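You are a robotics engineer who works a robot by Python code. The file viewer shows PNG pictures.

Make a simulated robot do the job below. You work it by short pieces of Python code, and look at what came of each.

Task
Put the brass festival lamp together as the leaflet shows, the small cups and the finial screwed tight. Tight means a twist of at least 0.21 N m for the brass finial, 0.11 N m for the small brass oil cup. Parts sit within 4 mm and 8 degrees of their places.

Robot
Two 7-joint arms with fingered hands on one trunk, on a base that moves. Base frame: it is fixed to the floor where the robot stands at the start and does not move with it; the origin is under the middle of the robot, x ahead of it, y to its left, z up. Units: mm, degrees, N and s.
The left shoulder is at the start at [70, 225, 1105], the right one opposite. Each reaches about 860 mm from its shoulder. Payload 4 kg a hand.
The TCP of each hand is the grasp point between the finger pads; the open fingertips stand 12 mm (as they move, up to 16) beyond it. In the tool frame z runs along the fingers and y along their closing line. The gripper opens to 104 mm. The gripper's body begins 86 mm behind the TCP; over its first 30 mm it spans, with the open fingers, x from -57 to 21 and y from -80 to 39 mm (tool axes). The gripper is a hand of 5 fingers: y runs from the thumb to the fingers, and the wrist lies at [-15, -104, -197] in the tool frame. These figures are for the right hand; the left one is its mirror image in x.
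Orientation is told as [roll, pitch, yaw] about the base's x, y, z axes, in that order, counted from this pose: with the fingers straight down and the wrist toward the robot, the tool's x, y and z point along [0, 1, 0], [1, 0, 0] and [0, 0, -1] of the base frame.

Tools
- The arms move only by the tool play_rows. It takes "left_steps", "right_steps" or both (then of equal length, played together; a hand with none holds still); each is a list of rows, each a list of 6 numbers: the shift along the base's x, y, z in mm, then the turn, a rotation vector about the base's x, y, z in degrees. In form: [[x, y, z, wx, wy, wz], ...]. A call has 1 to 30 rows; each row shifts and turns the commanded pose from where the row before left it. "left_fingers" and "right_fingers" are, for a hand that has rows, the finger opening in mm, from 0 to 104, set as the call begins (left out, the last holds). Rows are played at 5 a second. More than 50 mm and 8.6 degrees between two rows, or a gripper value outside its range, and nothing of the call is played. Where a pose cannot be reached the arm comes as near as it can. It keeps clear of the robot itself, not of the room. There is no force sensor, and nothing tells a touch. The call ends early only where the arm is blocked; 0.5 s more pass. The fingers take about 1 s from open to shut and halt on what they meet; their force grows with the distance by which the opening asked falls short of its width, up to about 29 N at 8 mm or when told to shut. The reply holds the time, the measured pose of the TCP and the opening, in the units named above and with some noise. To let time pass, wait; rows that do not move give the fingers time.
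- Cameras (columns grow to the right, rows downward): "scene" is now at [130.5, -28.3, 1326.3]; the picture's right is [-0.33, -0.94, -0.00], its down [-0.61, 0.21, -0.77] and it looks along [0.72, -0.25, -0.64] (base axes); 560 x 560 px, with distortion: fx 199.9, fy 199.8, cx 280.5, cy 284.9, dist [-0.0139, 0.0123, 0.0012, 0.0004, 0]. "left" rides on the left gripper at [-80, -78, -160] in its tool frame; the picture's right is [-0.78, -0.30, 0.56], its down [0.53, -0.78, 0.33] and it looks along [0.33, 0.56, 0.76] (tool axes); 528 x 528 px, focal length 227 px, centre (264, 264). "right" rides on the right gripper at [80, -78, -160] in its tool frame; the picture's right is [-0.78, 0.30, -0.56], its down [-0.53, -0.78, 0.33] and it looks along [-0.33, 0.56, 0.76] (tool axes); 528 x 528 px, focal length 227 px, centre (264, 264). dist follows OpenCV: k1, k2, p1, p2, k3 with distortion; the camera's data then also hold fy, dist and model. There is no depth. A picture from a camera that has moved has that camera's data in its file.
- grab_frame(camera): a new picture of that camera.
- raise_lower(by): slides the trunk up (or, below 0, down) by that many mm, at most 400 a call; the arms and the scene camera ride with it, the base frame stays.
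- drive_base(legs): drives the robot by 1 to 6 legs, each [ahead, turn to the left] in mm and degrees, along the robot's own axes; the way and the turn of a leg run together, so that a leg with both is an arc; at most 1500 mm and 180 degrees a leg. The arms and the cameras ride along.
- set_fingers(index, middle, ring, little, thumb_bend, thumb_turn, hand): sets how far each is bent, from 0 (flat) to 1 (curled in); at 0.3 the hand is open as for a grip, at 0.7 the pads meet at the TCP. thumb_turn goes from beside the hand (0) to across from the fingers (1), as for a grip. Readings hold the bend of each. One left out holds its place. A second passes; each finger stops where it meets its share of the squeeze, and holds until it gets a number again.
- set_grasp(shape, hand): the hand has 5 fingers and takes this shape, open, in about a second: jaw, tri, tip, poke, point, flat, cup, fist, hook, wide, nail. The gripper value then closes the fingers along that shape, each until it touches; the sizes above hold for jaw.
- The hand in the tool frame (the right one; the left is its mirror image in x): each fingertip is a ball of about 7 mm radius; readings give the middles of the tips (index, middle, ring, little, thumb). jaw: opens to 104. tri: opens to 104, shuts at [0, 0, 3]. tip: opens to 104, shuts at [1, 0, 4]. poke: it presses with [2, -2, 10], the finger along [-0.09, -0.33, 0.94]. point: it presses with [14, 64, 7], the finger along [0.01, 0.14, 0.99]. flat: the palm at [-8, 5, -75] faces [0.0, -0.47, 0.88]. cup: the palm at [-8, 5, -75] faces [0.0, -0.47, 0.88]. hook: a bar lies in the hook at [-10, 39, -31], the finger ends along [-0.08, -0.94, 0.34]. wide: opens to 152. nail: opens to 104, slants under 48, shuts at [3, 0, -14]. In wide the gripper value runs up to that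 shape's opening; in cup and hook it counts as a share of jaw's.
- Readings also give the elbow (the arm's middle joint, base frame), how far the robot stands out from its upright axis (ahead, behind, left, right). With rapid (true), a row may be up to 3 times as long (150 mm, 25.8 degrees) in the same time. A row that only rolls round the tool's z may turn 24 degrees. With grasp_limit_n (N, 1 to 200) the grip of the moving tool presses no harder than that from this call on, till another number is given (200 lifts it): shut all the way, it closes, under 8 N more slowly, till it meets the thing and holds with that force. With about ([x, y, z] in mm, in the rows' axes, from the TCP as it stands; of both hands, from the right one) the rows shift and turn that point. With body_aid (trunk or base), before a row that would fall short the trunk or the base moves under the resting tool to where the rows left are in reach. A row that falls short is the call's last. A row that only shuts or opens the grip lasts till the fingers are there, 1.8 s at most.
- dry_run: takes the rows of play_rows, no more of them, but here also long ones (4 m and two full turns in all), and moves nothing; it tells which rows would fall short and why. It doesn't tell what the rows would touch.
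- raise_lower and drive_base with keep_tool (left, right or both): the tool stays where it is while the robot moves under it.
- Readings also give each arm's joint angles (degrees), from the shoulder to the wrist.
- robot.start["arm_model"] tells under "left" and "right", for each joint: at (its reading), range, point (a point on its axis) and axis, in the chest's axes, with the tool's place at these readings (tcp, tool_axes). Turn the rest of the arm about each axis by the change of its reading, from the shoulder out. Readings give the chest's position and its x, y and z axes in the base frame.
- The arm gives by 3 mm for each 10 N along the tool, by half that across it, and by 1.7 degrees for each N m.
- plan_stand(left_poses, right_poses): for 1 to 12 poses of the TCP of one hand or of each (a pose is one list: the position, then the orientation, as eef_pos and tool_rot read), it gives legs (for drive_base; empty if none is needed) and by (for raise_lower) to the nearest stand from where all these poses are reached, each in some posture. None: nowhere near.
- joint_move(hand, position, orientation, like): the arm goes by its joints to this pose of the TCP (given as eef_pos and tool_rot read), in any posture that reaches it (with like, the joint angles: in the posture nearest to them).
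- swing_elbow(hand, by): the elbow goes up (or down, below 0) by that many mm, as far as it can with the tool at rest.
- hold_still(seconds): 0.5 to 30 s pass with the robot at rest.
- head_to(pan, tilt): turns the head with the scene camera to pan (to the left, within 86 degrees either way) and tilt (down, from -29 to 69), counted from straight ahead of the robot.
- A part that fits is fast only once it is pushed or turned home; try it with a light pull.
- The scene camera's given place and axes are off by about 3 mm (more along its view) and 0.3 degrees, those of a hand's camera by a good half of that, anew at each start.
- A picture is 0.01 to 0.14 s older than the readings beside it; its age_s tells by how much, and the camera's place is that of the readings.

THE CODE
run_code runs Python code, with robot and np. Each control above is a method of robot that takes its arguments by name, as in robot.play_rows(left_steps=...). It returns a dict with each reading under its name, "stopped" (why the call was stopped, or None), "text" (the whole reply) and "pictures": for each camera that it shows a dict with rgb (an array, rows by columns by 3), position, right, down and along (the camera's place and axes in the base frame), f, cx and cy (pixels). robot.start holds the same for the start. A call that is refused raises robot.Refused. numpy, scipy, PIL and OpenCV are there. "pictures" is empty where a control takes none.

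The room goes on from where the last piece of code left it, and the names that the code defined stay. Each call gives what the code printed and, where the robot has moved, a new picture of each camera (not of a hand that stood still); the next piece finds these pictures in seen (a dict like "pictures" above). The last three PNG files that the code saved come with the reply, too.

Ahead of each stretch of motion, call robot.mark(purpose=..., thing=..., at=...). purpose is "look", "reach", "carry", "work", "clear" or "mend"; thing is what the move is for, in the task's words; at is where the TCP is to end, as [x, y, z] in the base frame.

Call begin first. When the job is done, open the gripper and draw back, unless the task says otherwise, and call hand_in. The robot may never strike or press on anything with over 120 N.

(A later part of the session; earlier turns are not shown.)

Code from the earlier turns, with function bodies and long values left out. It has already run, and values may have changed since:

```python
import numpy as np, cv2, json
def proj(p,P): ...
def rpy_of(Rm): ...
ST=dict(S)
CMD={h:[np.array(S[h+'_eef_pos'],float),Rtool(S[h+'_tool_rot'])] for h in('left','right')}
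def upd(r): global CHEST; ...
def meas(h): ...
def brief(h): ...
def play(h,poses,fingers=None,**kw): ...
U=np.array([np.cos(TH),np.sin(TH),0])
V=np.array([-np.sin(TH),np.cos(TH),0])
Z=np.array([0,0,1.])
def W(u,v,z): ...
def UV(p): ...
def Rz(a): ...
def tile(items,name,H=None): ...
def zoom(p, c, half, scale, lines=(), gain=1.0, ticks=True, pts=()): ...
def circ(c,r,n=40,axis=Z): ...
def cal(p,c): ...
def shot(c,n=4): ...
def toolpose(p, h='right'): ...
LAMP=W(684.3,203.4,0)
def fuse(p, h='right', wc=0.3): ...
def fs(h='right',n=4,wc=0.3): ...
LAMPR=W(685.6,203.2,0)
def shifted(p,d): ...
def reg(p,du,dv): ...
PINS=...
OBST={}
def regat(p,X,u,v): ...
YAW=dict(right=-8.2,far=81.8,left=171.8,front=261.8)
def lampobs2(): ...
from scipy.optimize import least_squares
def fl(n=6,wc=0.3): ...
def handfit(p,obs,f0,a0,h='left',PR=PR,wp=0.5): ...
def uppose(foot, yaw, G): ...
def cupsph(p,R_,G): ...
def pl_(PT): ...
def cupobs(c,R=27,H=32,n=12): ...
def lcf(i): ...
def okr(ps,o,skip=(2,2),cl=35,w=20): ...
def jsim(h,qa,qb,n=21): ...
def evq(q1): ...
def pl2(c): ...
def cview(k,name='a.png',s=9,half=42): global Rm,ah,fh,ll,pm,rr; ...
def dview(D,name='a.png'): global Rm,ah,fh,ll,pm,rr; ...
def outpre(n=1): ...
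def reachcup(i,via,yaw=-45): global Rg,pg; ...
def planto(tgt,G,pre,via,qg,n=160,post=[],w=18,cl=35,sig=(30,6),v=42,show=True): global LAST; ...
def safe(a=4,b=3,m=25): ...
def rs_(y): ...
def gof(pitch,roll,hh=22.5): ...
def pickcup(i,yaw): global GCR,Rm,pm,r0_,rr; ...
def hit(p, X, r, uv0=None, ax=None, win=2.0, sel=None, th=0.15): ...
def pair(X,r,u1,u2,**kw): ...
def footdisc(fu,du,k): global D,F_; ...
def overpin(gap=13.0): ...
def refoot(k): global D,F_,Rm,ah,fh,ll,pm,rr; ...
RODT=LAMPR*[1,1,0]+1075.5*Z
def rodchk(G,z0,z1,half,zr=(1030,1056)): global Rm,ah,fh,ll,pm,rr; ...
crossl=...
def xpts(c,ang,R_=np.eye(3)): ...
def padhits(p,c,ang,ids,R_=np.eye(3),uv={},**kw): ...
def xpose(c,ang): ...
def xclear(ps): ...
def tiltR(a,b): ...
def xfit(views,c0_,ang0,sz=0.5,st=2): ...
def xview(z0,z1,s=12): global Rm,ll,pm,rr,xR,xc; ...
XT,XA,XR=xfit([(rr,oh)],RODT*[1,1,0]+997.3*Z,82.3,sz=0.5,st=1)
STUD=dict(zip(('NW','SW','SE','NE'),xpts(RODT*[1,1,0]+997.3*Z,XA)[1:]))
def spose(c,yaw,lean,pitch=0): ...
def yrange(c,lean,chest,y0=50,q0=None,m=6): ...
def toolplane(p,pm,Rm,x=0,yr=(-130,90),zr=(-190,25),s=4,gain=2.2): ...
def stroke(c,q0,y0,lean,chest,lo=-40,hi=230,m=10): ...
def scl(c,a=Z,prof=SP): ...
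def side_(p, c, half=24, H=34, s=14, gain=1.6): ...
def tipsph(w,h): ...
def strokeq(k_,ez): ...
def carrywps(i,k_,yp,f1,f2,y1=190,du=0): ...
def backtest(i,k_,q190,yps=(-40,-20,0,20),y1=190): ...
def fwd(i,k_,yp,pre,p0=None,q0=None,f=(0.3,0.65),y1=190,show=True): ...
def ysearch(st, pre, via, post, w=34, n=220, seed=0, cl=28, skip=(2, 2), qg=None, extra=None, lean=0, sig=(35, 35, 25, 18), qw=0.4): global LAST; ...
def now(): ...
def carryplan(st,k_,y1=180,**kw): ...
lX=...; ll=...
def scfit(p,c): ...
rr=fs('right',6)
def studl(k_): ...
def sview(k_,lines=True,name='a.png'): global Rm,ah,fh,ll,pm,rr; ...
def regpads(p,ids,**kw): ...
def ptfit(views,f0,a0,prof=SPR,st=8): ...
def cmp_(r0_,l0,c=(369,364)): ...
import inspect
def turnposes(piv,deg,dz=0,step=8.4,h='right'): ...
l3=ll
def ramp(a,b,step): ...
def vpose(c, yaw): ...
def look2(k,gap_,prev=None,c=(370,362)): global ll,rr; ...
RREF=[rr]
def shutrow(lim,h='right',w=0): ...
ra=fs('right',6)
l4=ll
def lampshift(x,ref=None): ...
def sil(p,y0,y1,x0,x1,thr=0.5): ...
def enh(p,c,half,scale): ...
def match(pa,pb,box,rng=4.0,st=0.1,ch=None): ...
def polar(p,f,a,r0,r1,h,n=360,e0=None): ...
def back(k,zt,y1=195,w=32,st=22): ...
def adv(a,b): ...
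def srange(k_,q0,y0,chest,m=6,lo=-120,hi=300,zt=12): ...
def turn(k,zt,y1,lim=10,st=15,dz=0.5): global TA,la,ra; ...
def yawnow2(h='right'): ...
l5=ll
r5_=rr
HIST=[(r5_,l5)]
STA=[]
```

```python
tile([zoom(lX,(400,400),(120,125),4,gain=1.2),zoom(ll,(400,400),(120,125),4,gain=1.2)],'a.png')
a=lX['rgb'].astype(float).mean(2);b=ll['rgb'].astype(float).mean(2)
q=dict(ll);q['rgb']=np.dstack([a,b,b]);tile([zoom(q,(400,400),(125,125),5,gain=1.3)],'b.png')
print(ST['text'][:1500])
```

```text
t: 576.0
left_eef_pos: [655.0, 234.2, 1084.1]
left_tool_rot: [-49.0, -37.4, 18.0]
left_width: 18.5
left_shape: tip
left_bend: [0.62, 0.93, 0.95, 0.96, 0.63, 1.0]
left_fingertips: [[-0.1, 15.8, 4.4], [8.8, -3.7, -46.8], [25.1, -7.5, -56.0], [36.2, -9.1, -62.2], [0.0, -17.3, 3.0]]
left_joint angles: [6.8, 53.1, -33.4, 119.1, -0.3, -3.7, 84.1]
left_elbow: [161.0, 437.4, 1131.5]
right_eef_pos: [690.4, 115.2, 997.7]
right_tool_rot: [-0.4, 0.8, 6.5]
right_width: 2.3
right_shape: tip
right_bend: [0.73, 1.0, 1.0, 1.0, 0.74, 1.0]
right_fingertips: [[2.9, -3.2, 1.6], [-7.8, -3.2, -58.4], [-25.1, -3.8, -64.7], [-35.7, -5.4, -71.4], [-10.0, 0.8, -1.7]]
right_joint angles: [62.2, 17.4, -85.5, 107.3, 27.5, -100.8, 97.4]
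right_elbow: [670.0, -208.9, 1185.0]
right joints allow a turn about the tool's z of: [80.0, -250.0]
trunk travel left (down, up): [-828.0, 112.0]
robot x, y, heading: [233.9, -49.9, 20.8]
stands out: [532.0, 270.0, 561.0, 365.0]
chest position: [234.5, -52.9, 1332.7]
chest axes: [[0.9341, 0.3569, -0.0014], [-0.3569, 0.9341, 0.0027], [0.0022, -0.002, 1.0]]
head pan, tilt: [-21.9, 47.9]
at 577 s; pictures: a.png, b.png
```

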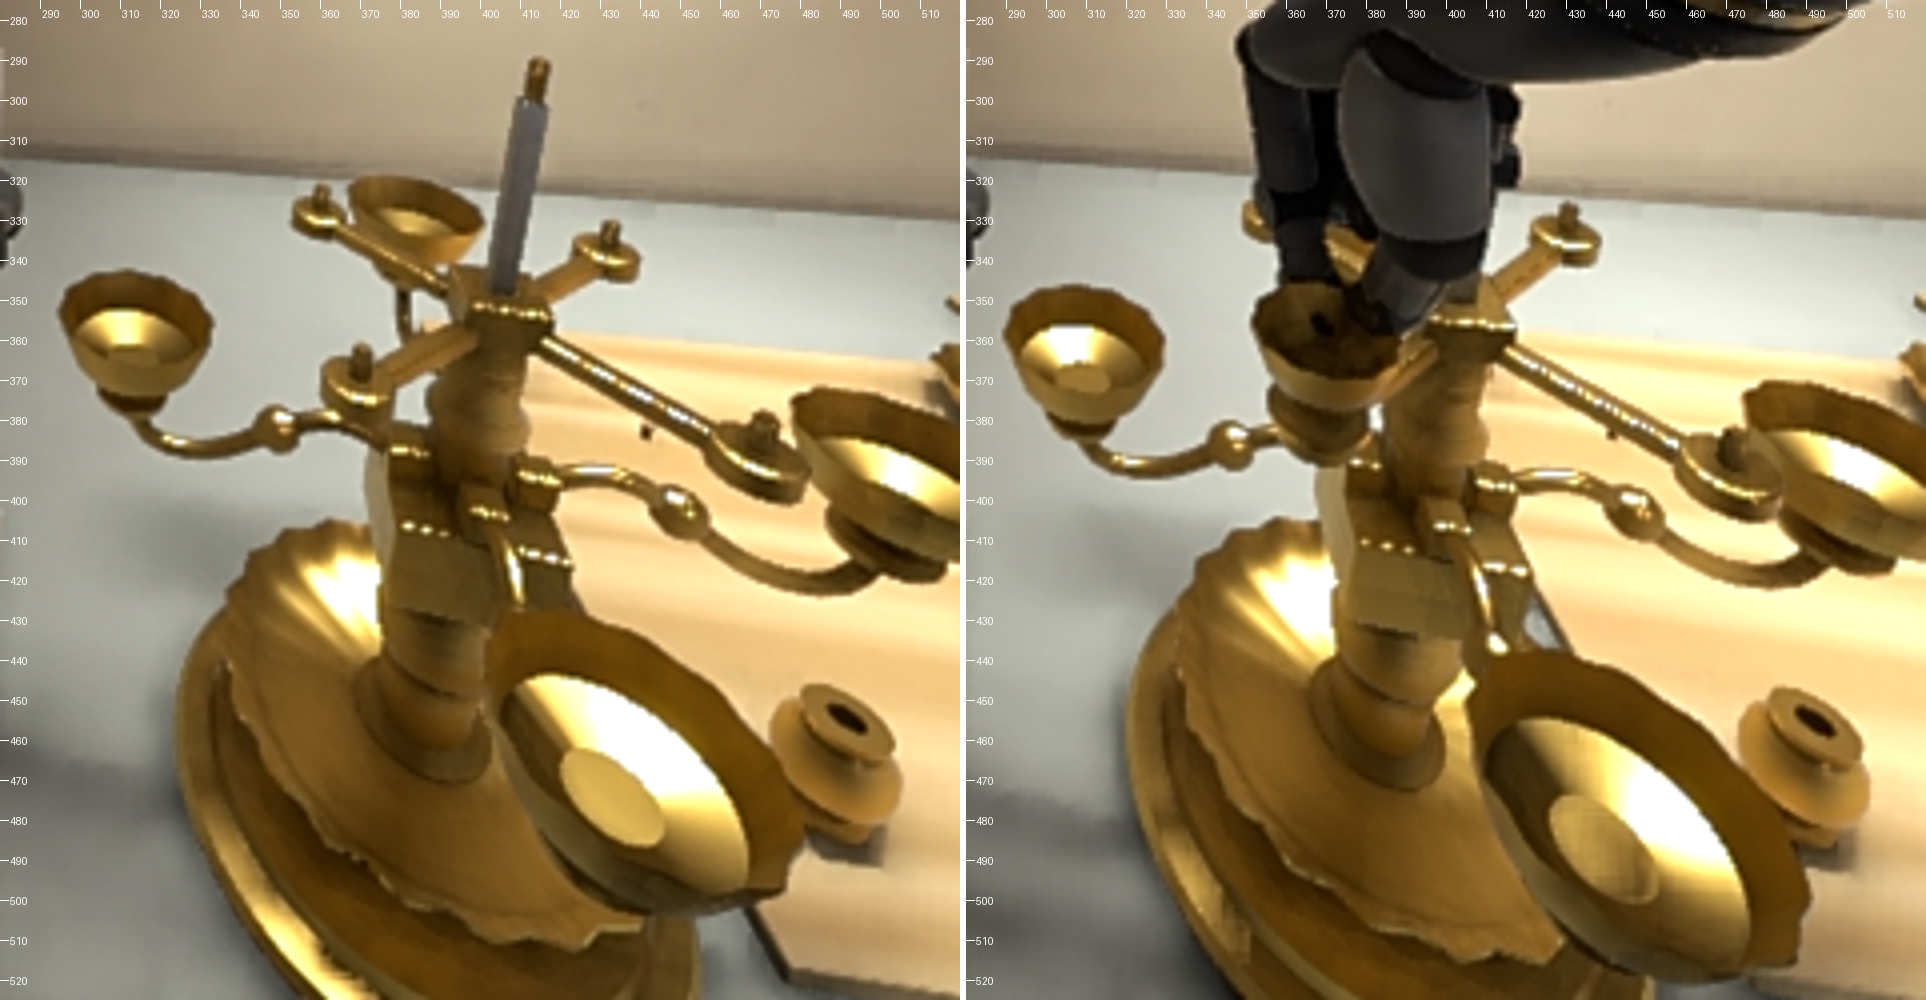

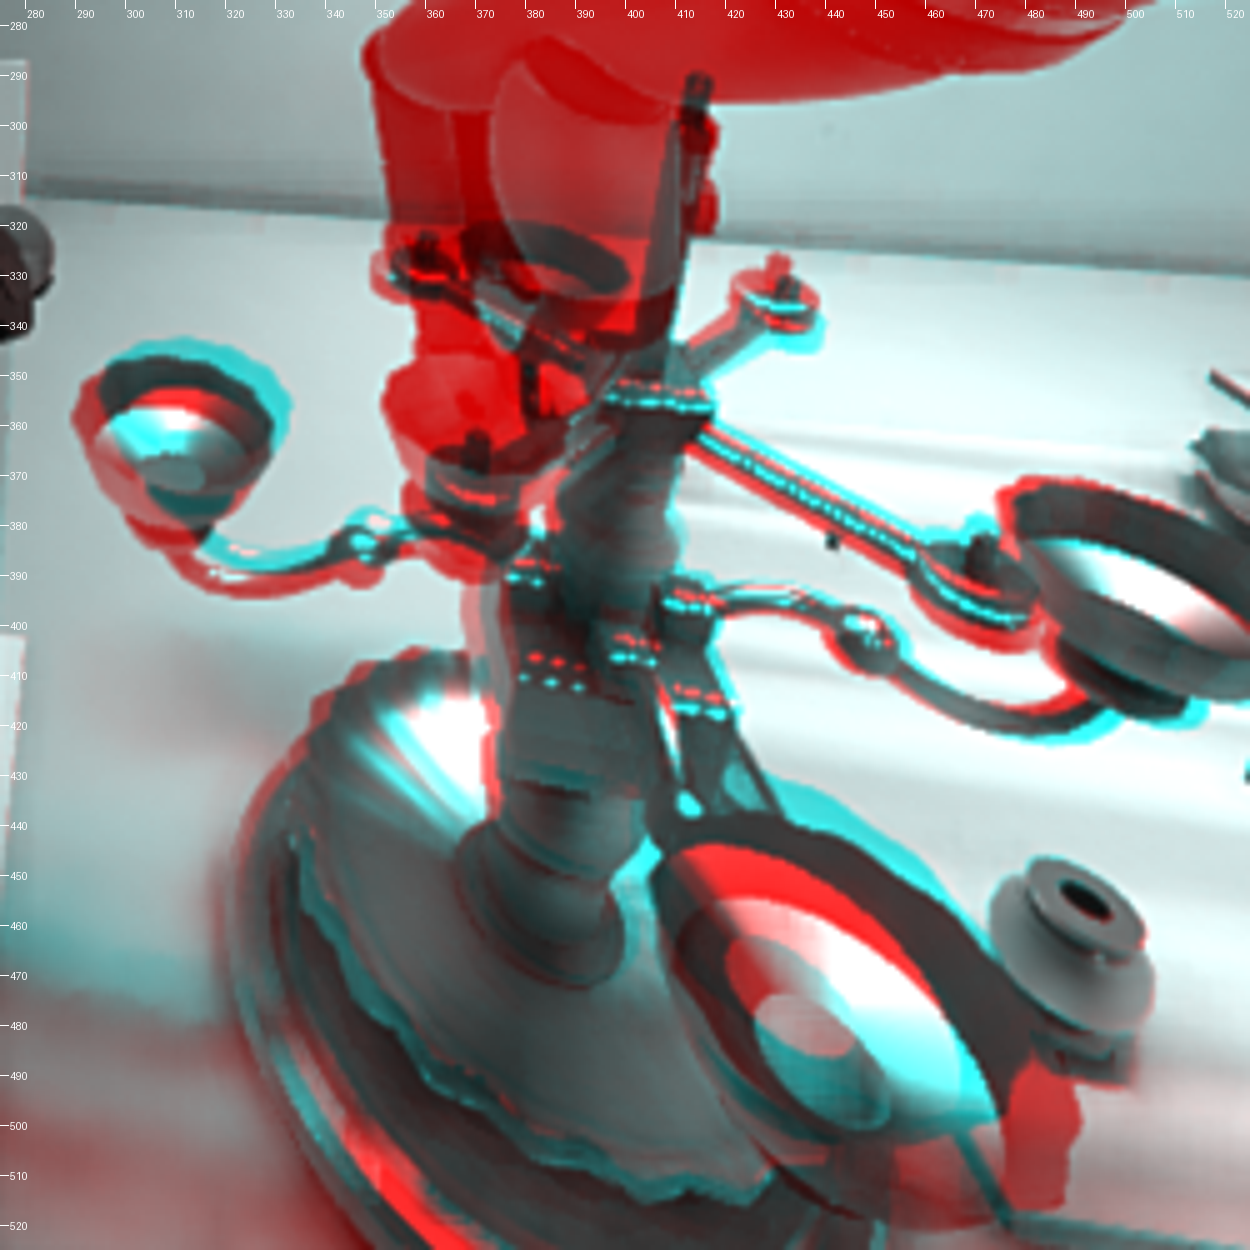

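```python
p,R_=CMD['right']
robot.mark(purpose='mend',thing='small brass oil cup',at=(p+2*Z).round().tolist())
play('right',[(p+1*Z,R_)],12,grasp_limit_n=8);brief('right');print(ST['right_fingertips'],ST['chest position'])
play('right',[(p+2*Z,R_)],36);brief('right');print(ST['right_fingertips'],ST['chest position'])
look2('NW',1.3);print(lampshift(ll))
a=lX['rgb'].astype(float).mean(2);b=ll['rgb'].astype(float).mean(2)
q=dict(ll);q['rgb']=np.dstack([a,b,b]);tile([zoom(q,(400,400),(125,125),5,gain=1.3)],'a.png')
```

```text
right t 577.2 pos [690.5, 116.7, 998.7] rot [-0.4, 0.8, 6.4] w 5.9 q [62.3, 17.3, -85.3, 107.4, 27.6, -101.1, 97.5] err [ 6.2 -2.6 -1.6] [-0.5  0.8  0.2] stopped None
[[2.1, 5.8, 2.5], [-7.8, -4.1, -50.7], [-25.3, -7.3, -58.7], [-35.8, -7.8, -66.4], [-10.8, -2.9, -0.9]] [234.9, -51.3, 1332.5]
right t 578.0 pos [692.6, 117.2, 1002.5] rot [-0.3, 0.1, 6.3] w 38.7 q [62.5, 17.2, -85.3, 107.5, 27.1, -101.4, 97.6] err [ 8.3 -2.1  1.2] [-0.3  0.1  0.1] stopped None
[[-0.2, 24.0, 3.5], [-6.8, -4.6, -46.4], [-24.8, -6.1, -54.7], [-35.2, -8.4, -59.9], [-3.8, -24.8, 1.1]] [234.7, -51.0, 1333.7]
t 578.0 [[-0.2, 24.0, 3.5], [-3.8, -24.8, 1.1]] tcp-axis [ 3.6  1.  11.5]
{'cupL': None, 'dish': ([-10.4, 2.4], 0.95), 'foot': ([0.4, -0.4], 0.13), 'padSE': None, 'padSW': ([12.9, 4.9], 0.48)}
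at 579 s; pictures: scene, right, left, b.png, a.png
```

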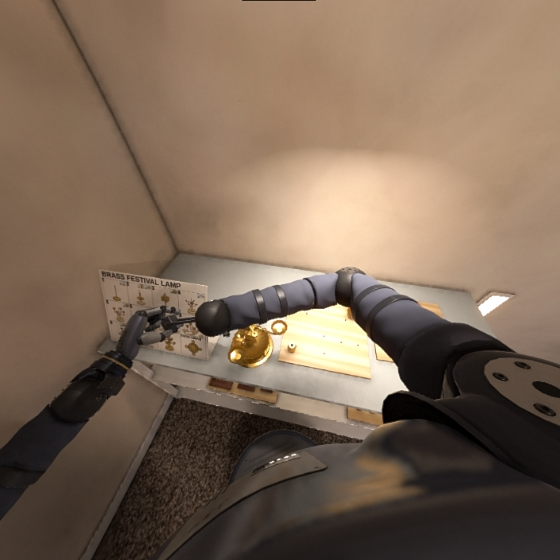

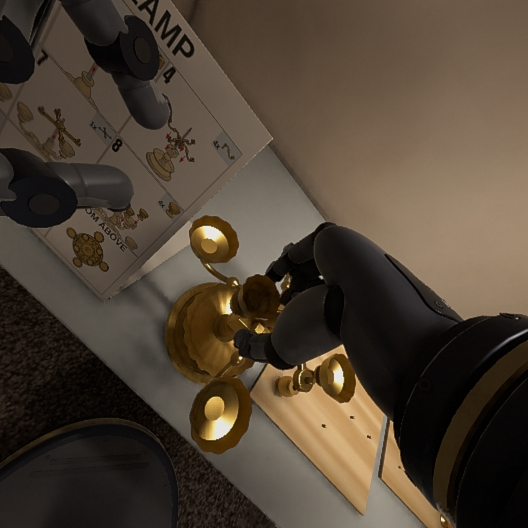

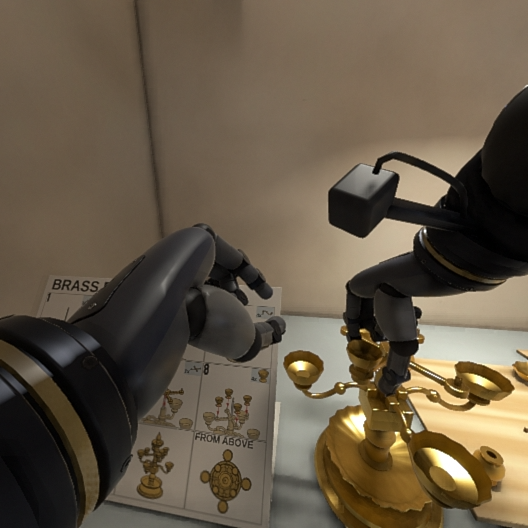

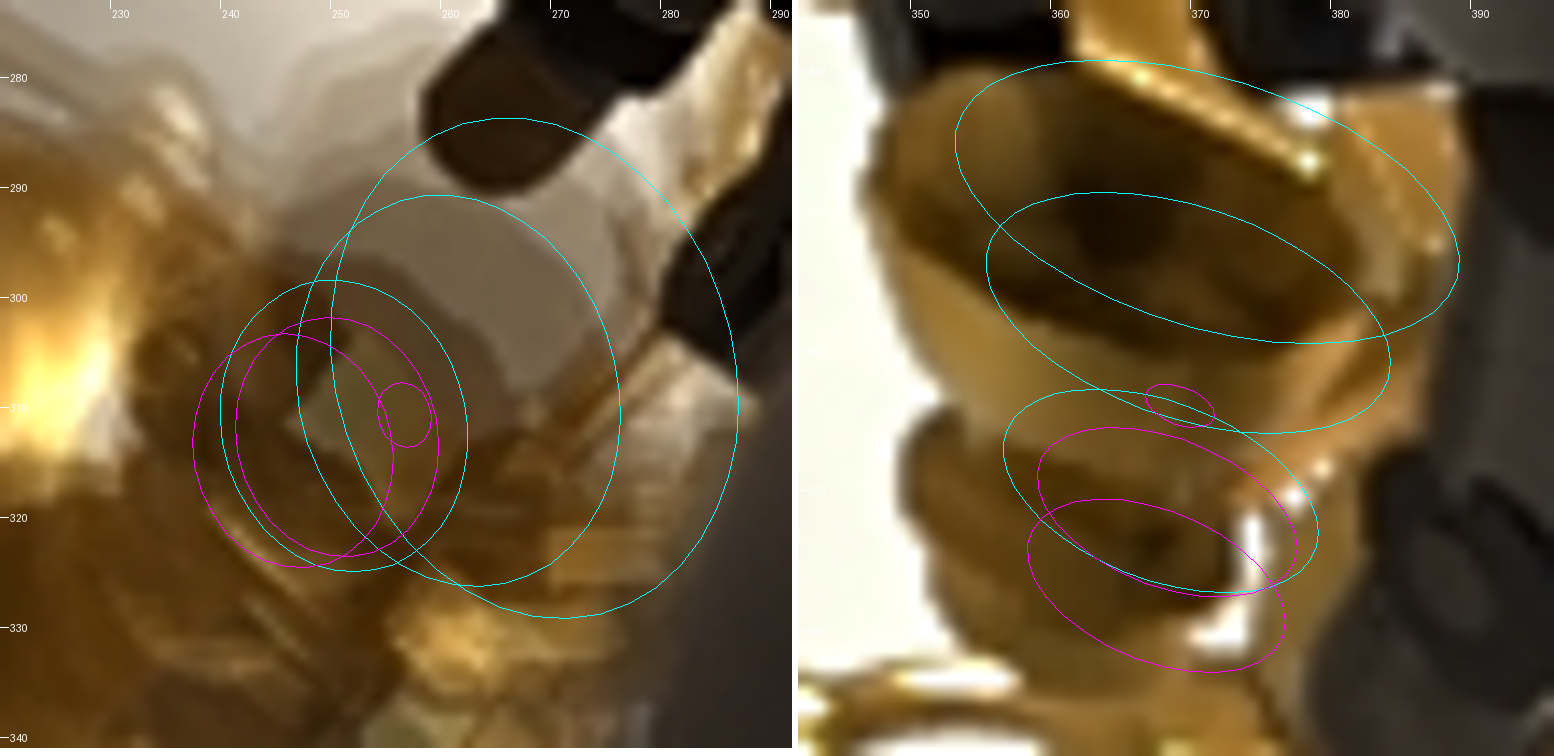

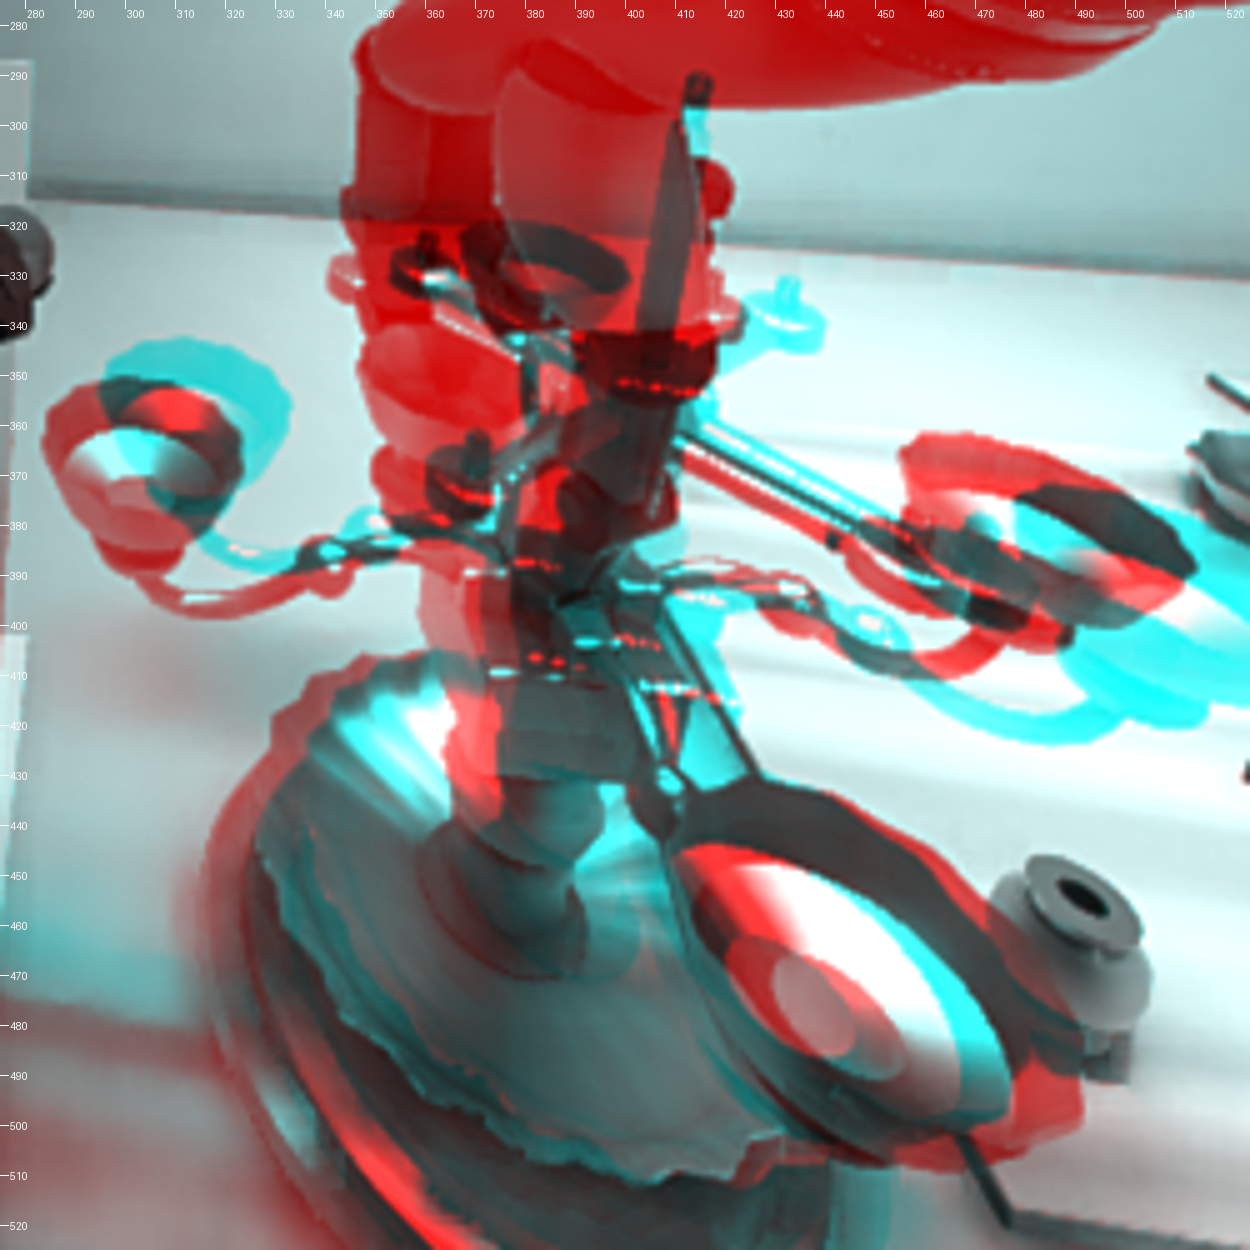

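```python
rr=fs('right',4);ll=shifted(shot('left',6),LAMPR-LAMP);sc_=shot('scene',4)
brief('right'); print(ST['right_fingertips'],ST['chest position'],ST['robot x, y, heading'])
tile([zoom(ll,(400,400),(120,125),4,gain=1.2),zoom(rr,(265,335),(120,125),4,gain=1.5)],'a.png')
a=lX['rgb'].astype(float).mean(2);b=ll['rgb'].astype(float).mean(2)
q=dict(ll);q['rgb']=np.dstack([a,b,b]);tile([zoom(q,(400,400),(125,125),4,gain=1.3),zoom(sc_,(250,335),(50,50),9,gain=1.3)],'b.png')
```

```text
right t 578.0 pos [692.6, 117.2, 1002.5] rot [-0.3, 0.1, 6.3] w 38.7 q [62.5, 17.2, -85.3, 107.5, 27.1, -101.4, 97.6] err [ 8.3 -2.1  1.2] [-0.3  0.1  0.1] stopped None
[[-0.2, 24.0, 3.5], [-6.8, -4.6, -46.4], [-24.8, -6.1, -54.7], [-35.2, -8.4, -59.9], [-3.8, -24.8, 1.1]] [234.7, -51.0, 1333.7] [234.0, -49.8, 20.8]
at 579 s; pictures: a.png, b.png
```

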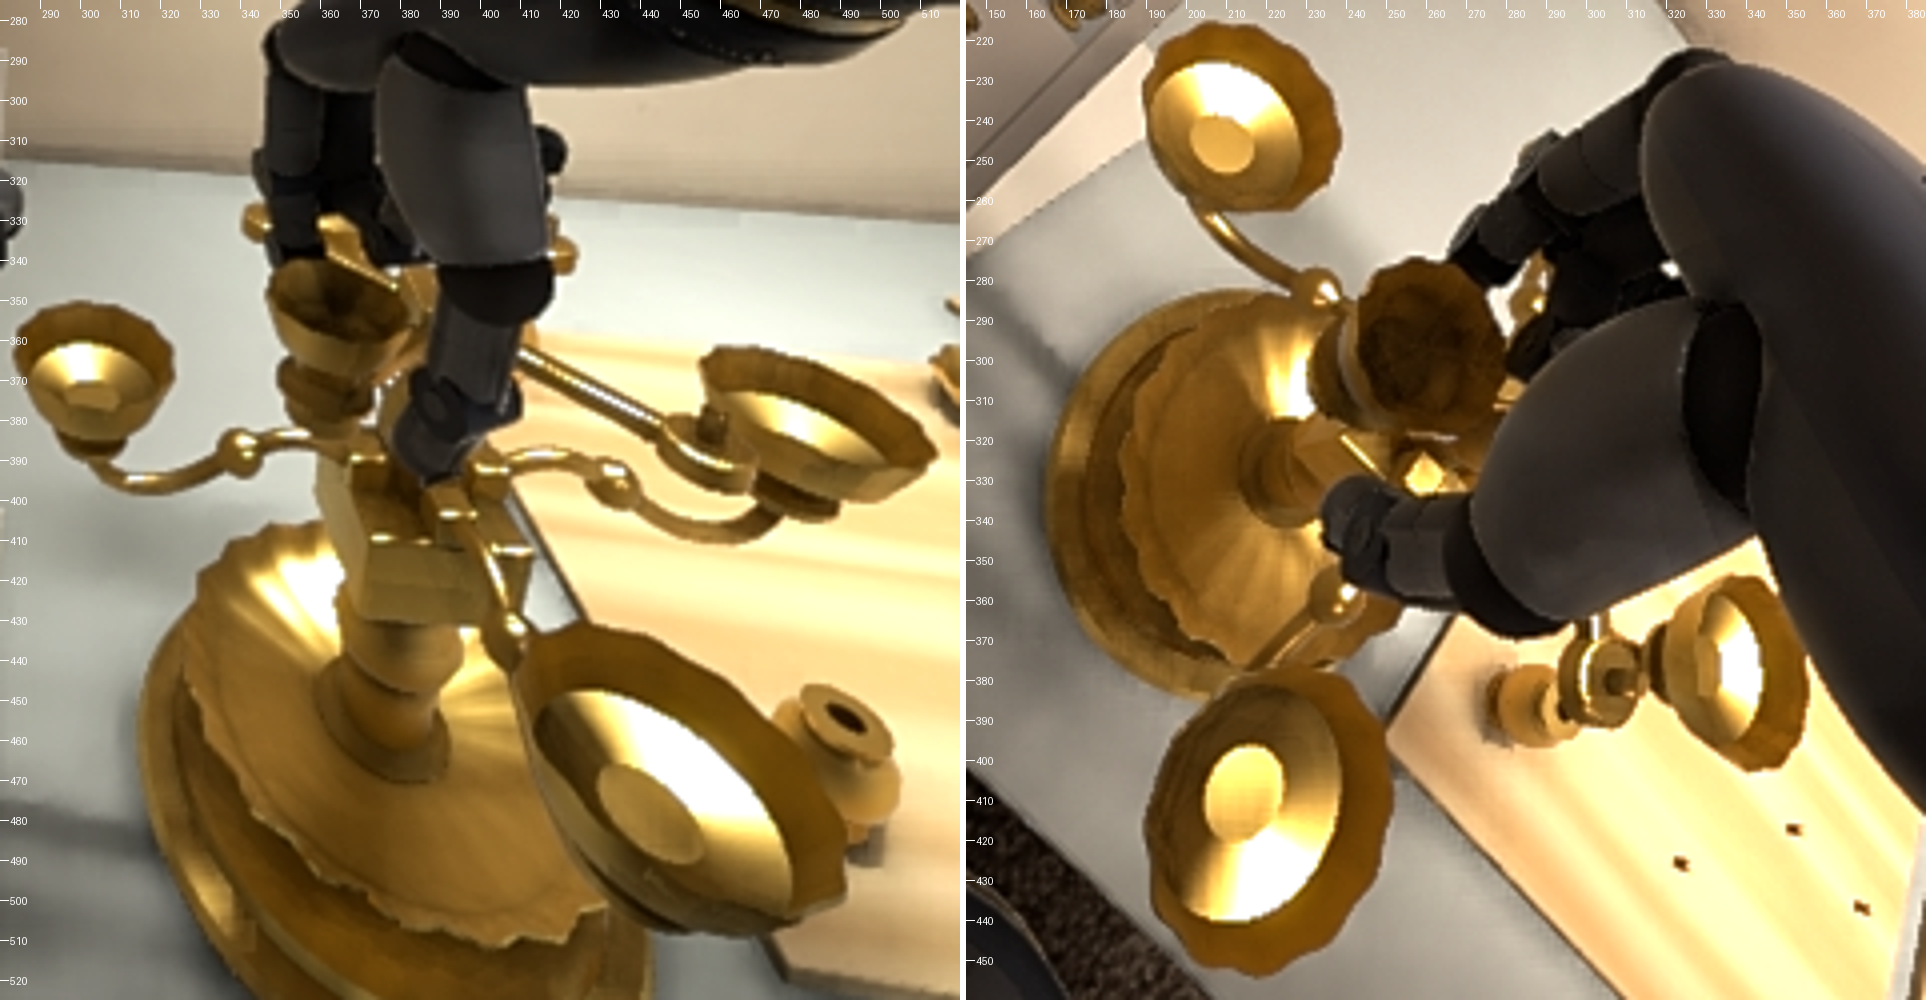

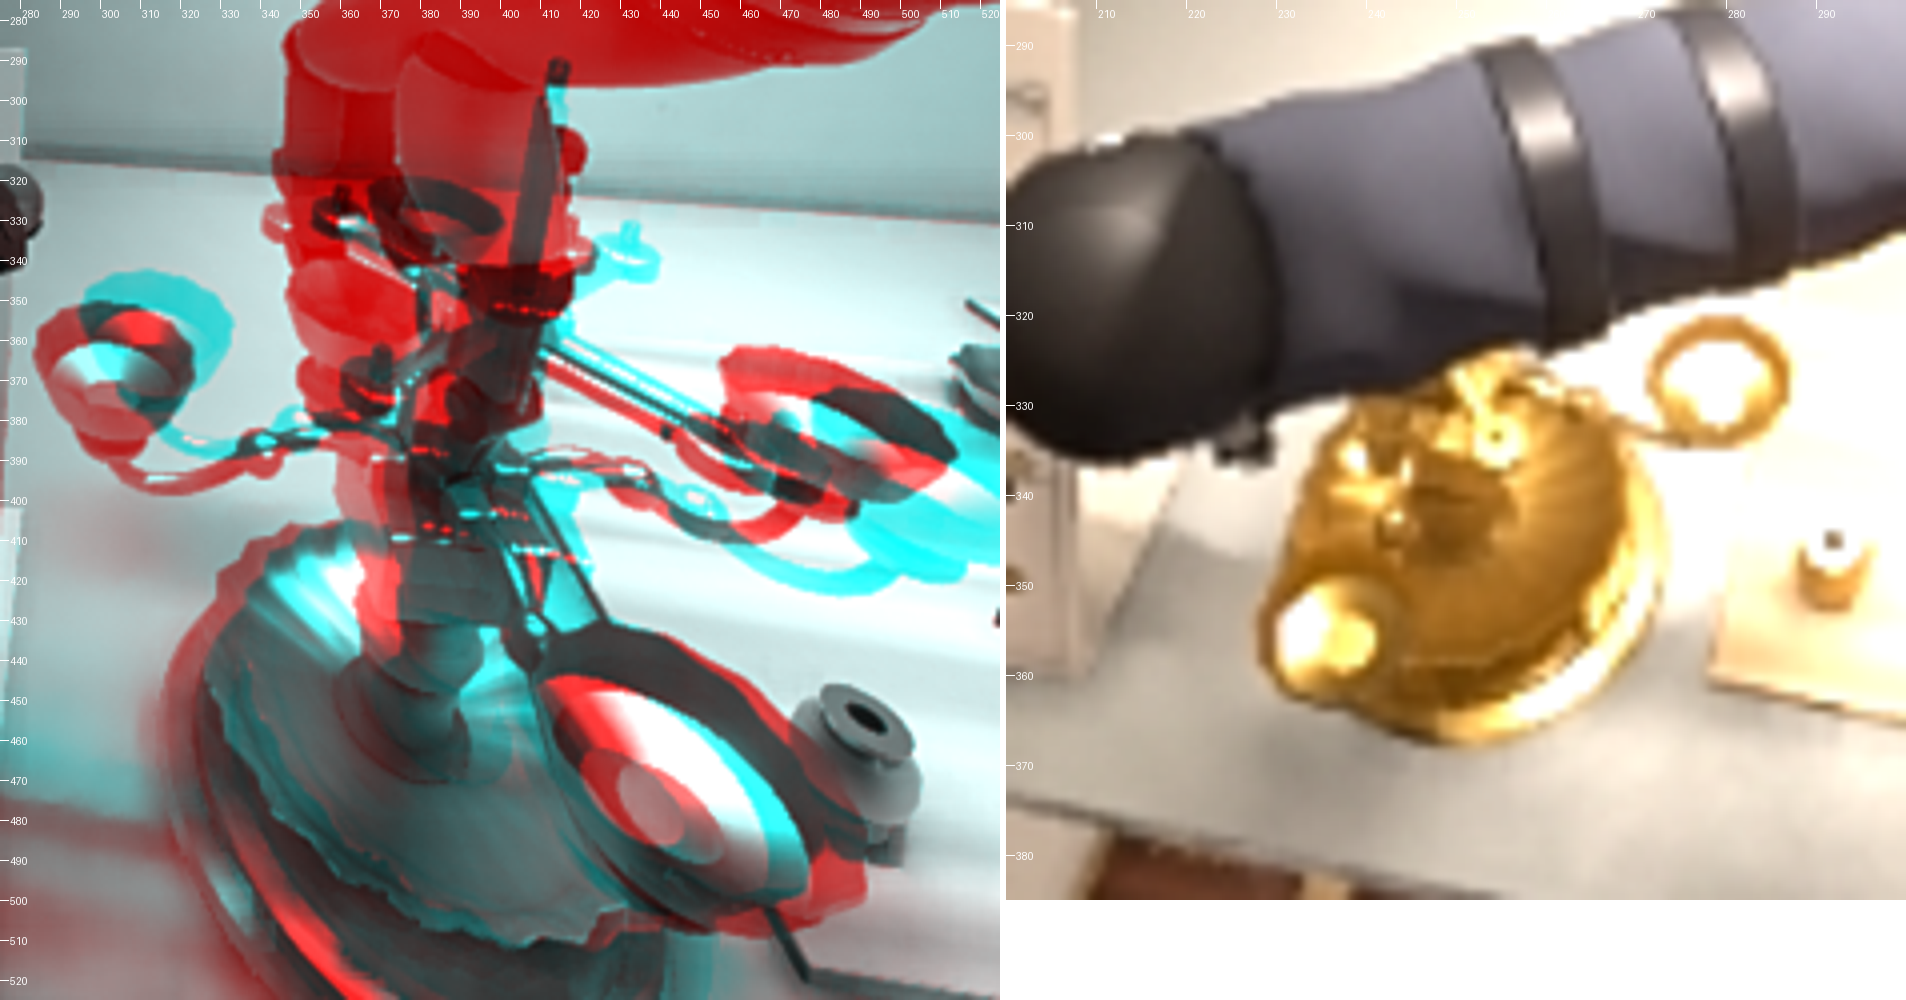

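```python
r=robot.grab_frame(camera='right');upd(r);brief('right');print(ST['right_fingertips'],ST['chest position'],ST['robot x, y, heading'],ST['left_eef_pos'])
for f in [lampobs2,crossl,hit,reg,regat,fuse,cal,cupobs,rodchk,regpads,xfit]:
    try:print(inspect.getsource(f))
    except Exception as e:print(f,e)
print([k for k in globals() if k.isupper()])
print(LAMP,LAMPR,RODT,UV(LAMP),UV(LAMPR),XA)
```

```text
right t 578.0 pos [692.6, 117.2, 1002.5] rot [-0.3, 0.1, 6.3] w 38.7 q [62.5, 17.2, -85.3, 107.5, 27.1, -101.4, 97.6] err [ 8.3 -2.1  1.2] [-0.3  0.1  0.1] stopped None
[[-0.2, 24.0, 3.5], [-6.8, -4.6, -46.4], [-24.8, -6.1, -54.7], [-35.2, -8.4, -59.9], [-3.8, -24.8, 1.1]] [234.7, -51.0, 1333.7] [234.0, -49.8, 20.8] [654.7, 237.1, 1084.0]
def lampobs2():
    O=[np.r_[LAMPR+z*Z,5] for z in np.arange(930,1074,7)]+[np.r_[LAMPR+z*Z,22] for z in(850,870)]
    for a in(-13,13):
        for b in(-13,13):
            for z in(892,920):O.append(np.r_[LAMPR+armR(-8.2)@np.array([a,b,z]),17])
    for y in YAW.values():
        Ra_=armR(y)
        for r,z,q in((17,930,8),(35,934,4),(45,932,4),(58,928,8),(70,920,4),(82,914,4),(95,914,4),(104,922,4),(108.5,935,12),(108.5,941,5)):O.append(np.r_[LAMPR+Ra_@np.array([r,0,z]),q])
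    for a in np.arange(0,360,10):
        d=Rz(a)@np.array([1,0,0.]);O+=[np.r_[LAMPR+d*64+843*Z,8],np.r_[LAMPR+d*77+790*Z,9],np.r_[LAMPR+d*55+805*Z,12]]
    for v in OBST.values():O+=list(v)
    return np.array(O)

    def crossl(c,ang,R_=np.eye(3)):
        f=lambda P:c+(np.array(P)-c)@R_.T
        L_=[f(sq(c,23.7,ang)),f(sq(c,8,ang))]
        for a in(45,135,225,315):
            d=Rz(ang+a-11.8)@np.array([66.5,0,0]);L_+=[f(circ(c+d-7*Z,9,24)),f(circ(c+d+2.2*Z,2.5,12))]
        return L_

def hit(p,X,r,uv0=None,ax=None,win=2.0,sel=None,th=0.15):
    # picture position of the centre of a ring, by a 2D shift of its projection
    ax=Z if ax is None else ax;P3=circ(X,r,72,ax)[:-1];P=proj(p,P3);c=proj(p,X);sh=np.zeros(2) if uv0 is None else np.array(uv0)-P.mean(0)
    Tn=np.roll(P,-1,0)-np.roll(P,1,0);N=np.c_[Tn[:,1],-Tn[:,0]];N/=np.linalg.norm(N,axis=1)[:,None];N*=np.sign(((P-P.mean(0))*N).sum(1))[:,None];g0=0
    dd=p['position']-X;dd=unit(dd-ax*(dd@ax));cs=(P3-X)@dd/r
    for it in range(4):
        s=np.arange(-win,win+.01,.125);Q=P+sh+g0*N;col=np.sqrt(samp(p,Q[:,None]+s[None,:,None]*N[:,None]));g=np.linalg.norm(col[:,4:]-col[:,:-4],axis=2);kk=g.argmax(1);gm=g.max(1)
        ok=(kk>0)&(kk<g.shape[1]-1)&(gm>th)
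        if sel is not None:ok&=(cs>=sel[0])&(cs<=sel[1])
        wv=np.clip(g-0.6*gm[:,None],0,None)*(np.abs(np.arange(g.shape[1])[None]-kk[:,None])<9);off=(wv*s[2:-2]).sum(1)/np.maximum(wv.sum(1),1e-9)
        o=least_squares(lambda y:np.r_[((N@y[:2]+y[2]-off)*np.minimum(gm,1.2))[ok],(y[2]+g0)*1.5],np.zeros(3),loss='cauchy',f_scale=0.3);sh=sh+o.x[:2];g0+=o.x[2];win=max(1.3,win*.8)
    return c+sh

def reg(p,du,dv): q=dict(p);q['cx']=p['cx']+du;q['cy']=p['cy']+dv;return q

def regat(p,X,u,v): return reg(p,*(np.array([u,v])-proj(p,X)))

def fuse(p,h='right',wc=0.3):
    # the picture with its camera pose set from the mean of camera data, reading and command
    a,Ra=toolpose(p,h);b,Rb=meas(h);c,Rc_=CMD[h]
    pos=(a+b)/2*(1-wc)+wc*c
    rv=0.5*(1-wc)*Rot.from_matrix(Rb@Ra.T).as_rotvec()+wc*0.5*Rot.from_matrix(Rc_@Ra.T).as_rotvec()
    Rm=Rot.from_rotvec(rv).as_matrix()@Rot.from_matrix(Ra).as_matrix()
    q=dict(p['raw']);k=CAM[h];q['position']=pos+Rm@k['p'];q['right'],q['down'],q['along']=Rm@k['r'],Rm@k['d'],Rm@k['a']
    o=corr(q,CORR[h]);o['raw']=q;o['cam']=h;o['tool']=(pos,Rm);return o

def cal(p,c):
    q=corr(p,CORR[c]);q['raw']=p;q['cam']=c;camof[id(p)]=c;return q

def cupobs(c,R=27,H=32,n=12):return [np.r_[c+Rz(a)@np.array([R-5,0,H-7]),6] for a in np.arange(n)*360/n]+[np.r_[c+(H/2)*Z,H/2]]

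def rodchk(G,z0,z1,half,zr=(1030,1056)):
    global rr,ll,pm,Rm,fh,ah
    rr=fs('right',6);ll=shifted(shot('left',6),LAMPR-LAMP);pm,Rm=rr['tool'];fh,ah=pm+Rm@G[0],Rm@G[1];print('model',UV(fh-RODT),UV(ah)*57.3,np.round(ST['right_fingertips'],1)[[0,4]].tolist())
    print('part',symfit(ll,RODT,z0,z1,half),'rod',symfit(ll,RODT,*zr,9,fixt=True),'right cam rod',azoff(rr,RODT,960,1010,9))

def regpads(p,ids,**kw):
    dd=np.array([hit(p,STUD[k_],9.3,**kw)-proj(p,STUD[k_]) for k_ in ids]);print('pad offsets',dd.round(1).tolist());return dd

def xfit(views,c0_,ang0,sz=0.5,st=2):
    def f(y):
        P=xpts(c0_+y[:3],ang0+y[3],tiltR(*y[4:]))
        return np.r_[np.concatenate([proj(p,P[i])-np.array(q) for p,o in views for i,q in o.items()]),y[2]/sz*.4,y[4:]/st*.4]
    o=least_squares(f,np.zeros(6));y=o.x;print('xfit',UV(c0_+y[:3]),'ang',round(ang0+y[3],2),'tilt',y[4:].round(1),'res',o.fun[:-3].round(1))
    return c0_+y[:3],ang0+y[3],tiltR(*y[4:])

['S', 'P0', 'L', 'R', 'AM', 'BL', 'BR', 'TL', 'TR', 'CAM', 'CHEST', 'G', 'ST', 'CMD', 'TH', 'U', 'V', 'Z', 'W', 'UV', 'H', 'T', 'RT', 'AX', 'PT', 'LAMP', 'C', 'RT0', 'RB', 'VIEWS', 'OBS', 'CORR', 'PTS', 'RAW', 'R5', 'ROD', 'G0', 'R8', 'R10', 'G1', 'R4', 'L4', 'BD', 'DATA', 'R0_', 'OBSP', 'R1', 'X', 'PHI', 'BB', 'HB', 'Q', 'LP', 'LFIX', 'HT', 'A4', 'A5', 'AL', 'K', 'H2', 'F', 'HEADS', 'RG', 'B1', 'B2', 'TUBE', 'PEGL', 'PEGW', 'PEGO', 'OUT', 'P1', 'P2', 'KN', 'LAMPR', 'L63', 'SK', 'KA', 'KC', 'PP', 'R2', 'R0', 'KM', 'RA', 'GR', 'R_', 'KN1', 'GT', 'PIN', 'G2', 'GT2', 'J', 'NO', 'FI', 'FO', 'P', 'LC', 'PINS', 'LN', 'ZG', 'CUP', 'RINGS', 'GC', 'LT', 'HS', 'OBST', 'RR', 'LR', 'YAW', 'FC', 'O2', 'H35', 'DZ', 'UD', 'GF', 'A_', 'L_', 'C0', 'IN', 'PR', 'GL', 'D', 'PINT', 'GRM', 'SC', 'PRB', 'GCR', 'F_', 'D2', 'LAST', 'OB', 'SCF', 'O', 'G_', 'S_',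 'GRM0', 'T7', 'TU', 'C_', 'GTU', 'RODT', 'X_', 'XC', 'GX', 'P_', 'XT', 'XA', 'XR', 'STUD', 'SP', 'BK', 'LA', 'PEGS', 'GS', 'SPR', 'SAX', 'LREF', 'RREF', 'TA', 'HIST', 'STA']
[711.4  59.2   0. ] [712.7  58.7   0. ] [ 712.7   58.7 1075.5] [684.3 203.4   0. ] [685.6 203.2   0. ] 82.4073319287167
at 579 s; pictures: none, as the robot has not moved
```

```python
rU=shot('right',8);lU=shifted(shot('left',8),LAMPR-LAMP)
tp,tR=toolpose(rU,'right');print('tool now',tp,rpy_of(tR),'err',tp-CMD['right'][0]);print('left',toolpose(lU['raw'],'left')[0])
print(YAW,{k:UV(v) for k,v in PINS.items()} if isinstance(PINS,dict) else PINS)
for k in ('cupL','cupF','cupR','cupN'):print(k,UV(np.array(OBST[k])[-1][:3]))
CUPC={k:np.array(OBST['cup'+k])[-1][:3]*[1,1,0]+964*Z for k in 'LFRN'}
BAL=W(695.5,61.4,830.9)
ln=[circ(c,27,40) for c in CUPC.values()]+[circ(LAMPR+783*Z,85,60),(circ(BAL,10,20),1)]
tile([zoom(lX,(400,400),(120,125),4,gain=1.2,lines=ln),zoom(rU,(265,335),(120,125),4,gain=1.5,lines=ln)],'a.png')
```

```text
tool now [ 680.7  121.5 1001.7] [-0.5 -0.1  6.6] err [-3.6  2.1  0.4]
left [ 654.   236.3 1086.4]
{'right': -8.2, 'far': 81.8, 'left': 171.8, 'front': 261.8} {'right': array([670.2,  96.2, 943.5]), 'far': array([792.6, 187.8, 943.5]), 'left': array([701. , 310.2, 943.5]), 'front': array([578.6, 218.6, 943.5])}
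cupL [701.  310.2 952. ]
cupF [792.6 187.8 950.5]
cupR [670.2  96.2 950.5]
cupN [578.6 218.6 950.5]
at 579 s; pictures: a.png
```

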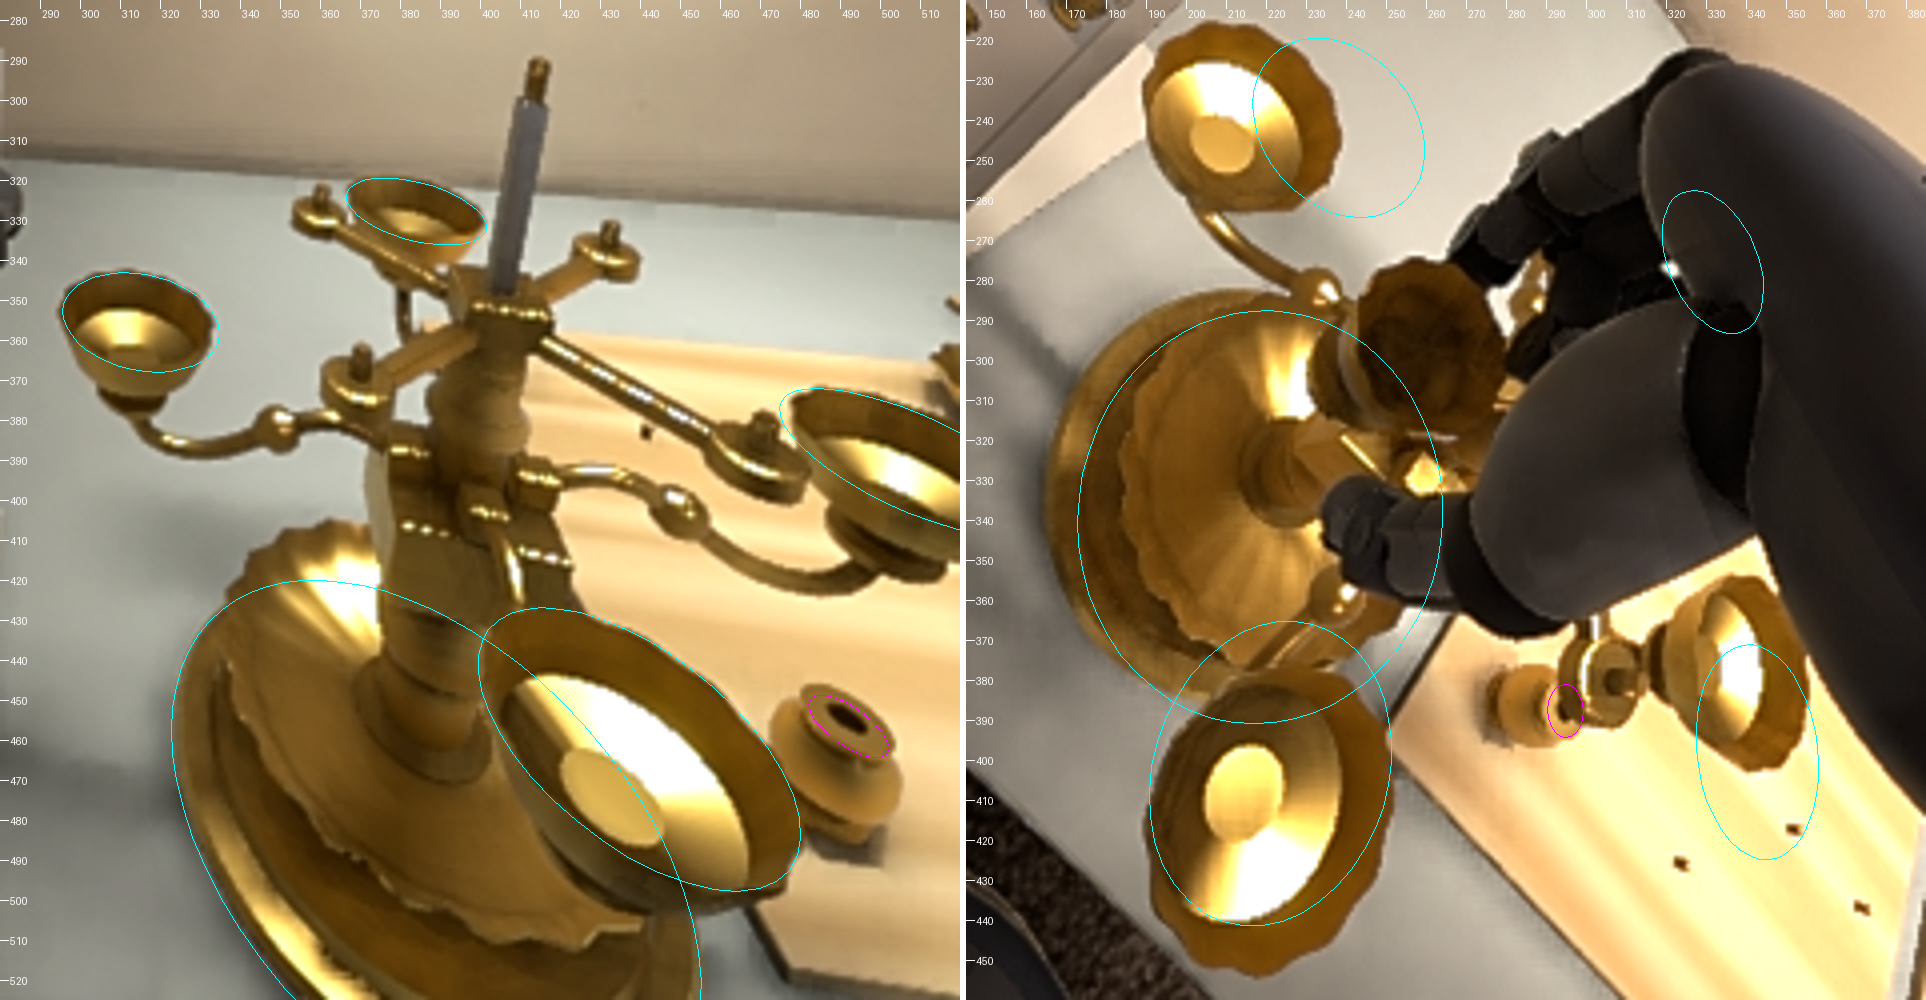

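```python
LAMP0=LAMPR.copy();CUPC0={k:v.copy() for k,v in CUPC.items()};STUD0={k:v.copy() for k,v in STUD.items()}
def ringfit(p,X,r,uv0,ax=Z):
    return hit(p,X,r,uv0=uv0,ax=ax,win=3.0)
# small corrections of the cup centres from the reference pictures
for k in 'LFRN':print(k,hit(lX,CUPC[k],27,win=3)-proj(lX,CUPC[k]),hit(RREF[0],CUPC[k],27,win=3)-proj(RREF[0],CUPC[k]))
print('bal',hit(lU,BAL,11,win=2.5)-proj(lU,BAL),hit(lX,BAL,11,win=2.5)-proj(lX,BAL))
def lpose(y):
    Rm_=tiltR(*y[4:6])@Rz(y[3]);o=LAMP0+780.5*Z
    return lambda P:o+y[0]*U+y[1]*V+y[2]*Z+(np.array(P)-o)@Rm_.T,Rm_
obs=[(lU,'L',(299.5,363)),(lU,'N',(448,469)),(lU,'R',(483,377)),(rU,'L',(214,239)),(rU,'N',(220,415)),(rU,'R',(341,378))]
y=np.array([0,15,0,8,0,0.]);
for it in range(3):
    f,Rm_=lpose(y);meas_=[]
    for p,k,uv in obs:
        X=f(CUPC0[k]);meas_.append(hit(p,X,27,uv0=uv if it==0 else None,ax=Rm_@Z,win=3.5 if it<2 else 2.5))
    o=least_squares(lambda y:np.r_[np.concatenate([proj(p,lpose(y)[0](CUPC0[k]))-m for (p,k,_),m in zip(obs,meas_)])],y);y=o.x;print(y,o.fun.round(1))
f,Rm_=lpose(y);a_=Rm_@Z
ln=[circ(f(c),27,40,a_) for c in CUPC0.values()]+[circ(f(LAMP0+783*Z),85,60,a_),(circ(BAL,10,20),1)]+[(circ(f(s),9.5,20,a_),2) for s in STUD0.values()]+[(np.array([f(LAMP0+997*Z),f(LAMP0+1075.5*Z)]),3)]
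tile([zoom(lU,(400,400),(120,125),4,gain=1.2,lines=ln),zoom(rU,(265,335),(120,125),4,gain=1.5,lines=ln)],'a.png')
```

```text
L [-1.1 -0.8] [2.3 1.5]
F [-0.2 -1.3] [-1.6  3.1]
R [ 1.8 -1.5] [ 1.1 -2.1]
N [1.  0.4] [ 1.4 -0.3]
bal [1.1 1.2] [-0.8 -1.1]
[-3.6 16.2  4.9 10.5 -0.7 -0.2] [-0.9  0.1 -0.8  0.2 -1.2  0.7  0.8  0.5  0.4  0.9  1.   0.5]
[-4.6 16.3  4.9 10.5 -0.3 -0.2] [-1.   0.2 -0.7  0.3 -1.   0.8  0.7  0.3  0.5  0.7  1.   0.5]
[-4.8 16.2  4.9 10.5 -0.3 -0.2] [-1.1  0.2 -0.6  0.3 -1.   0.8  0.7  0.3  0.5  0.7  1.   0.5]
at 579 s; pictures: a.png
```

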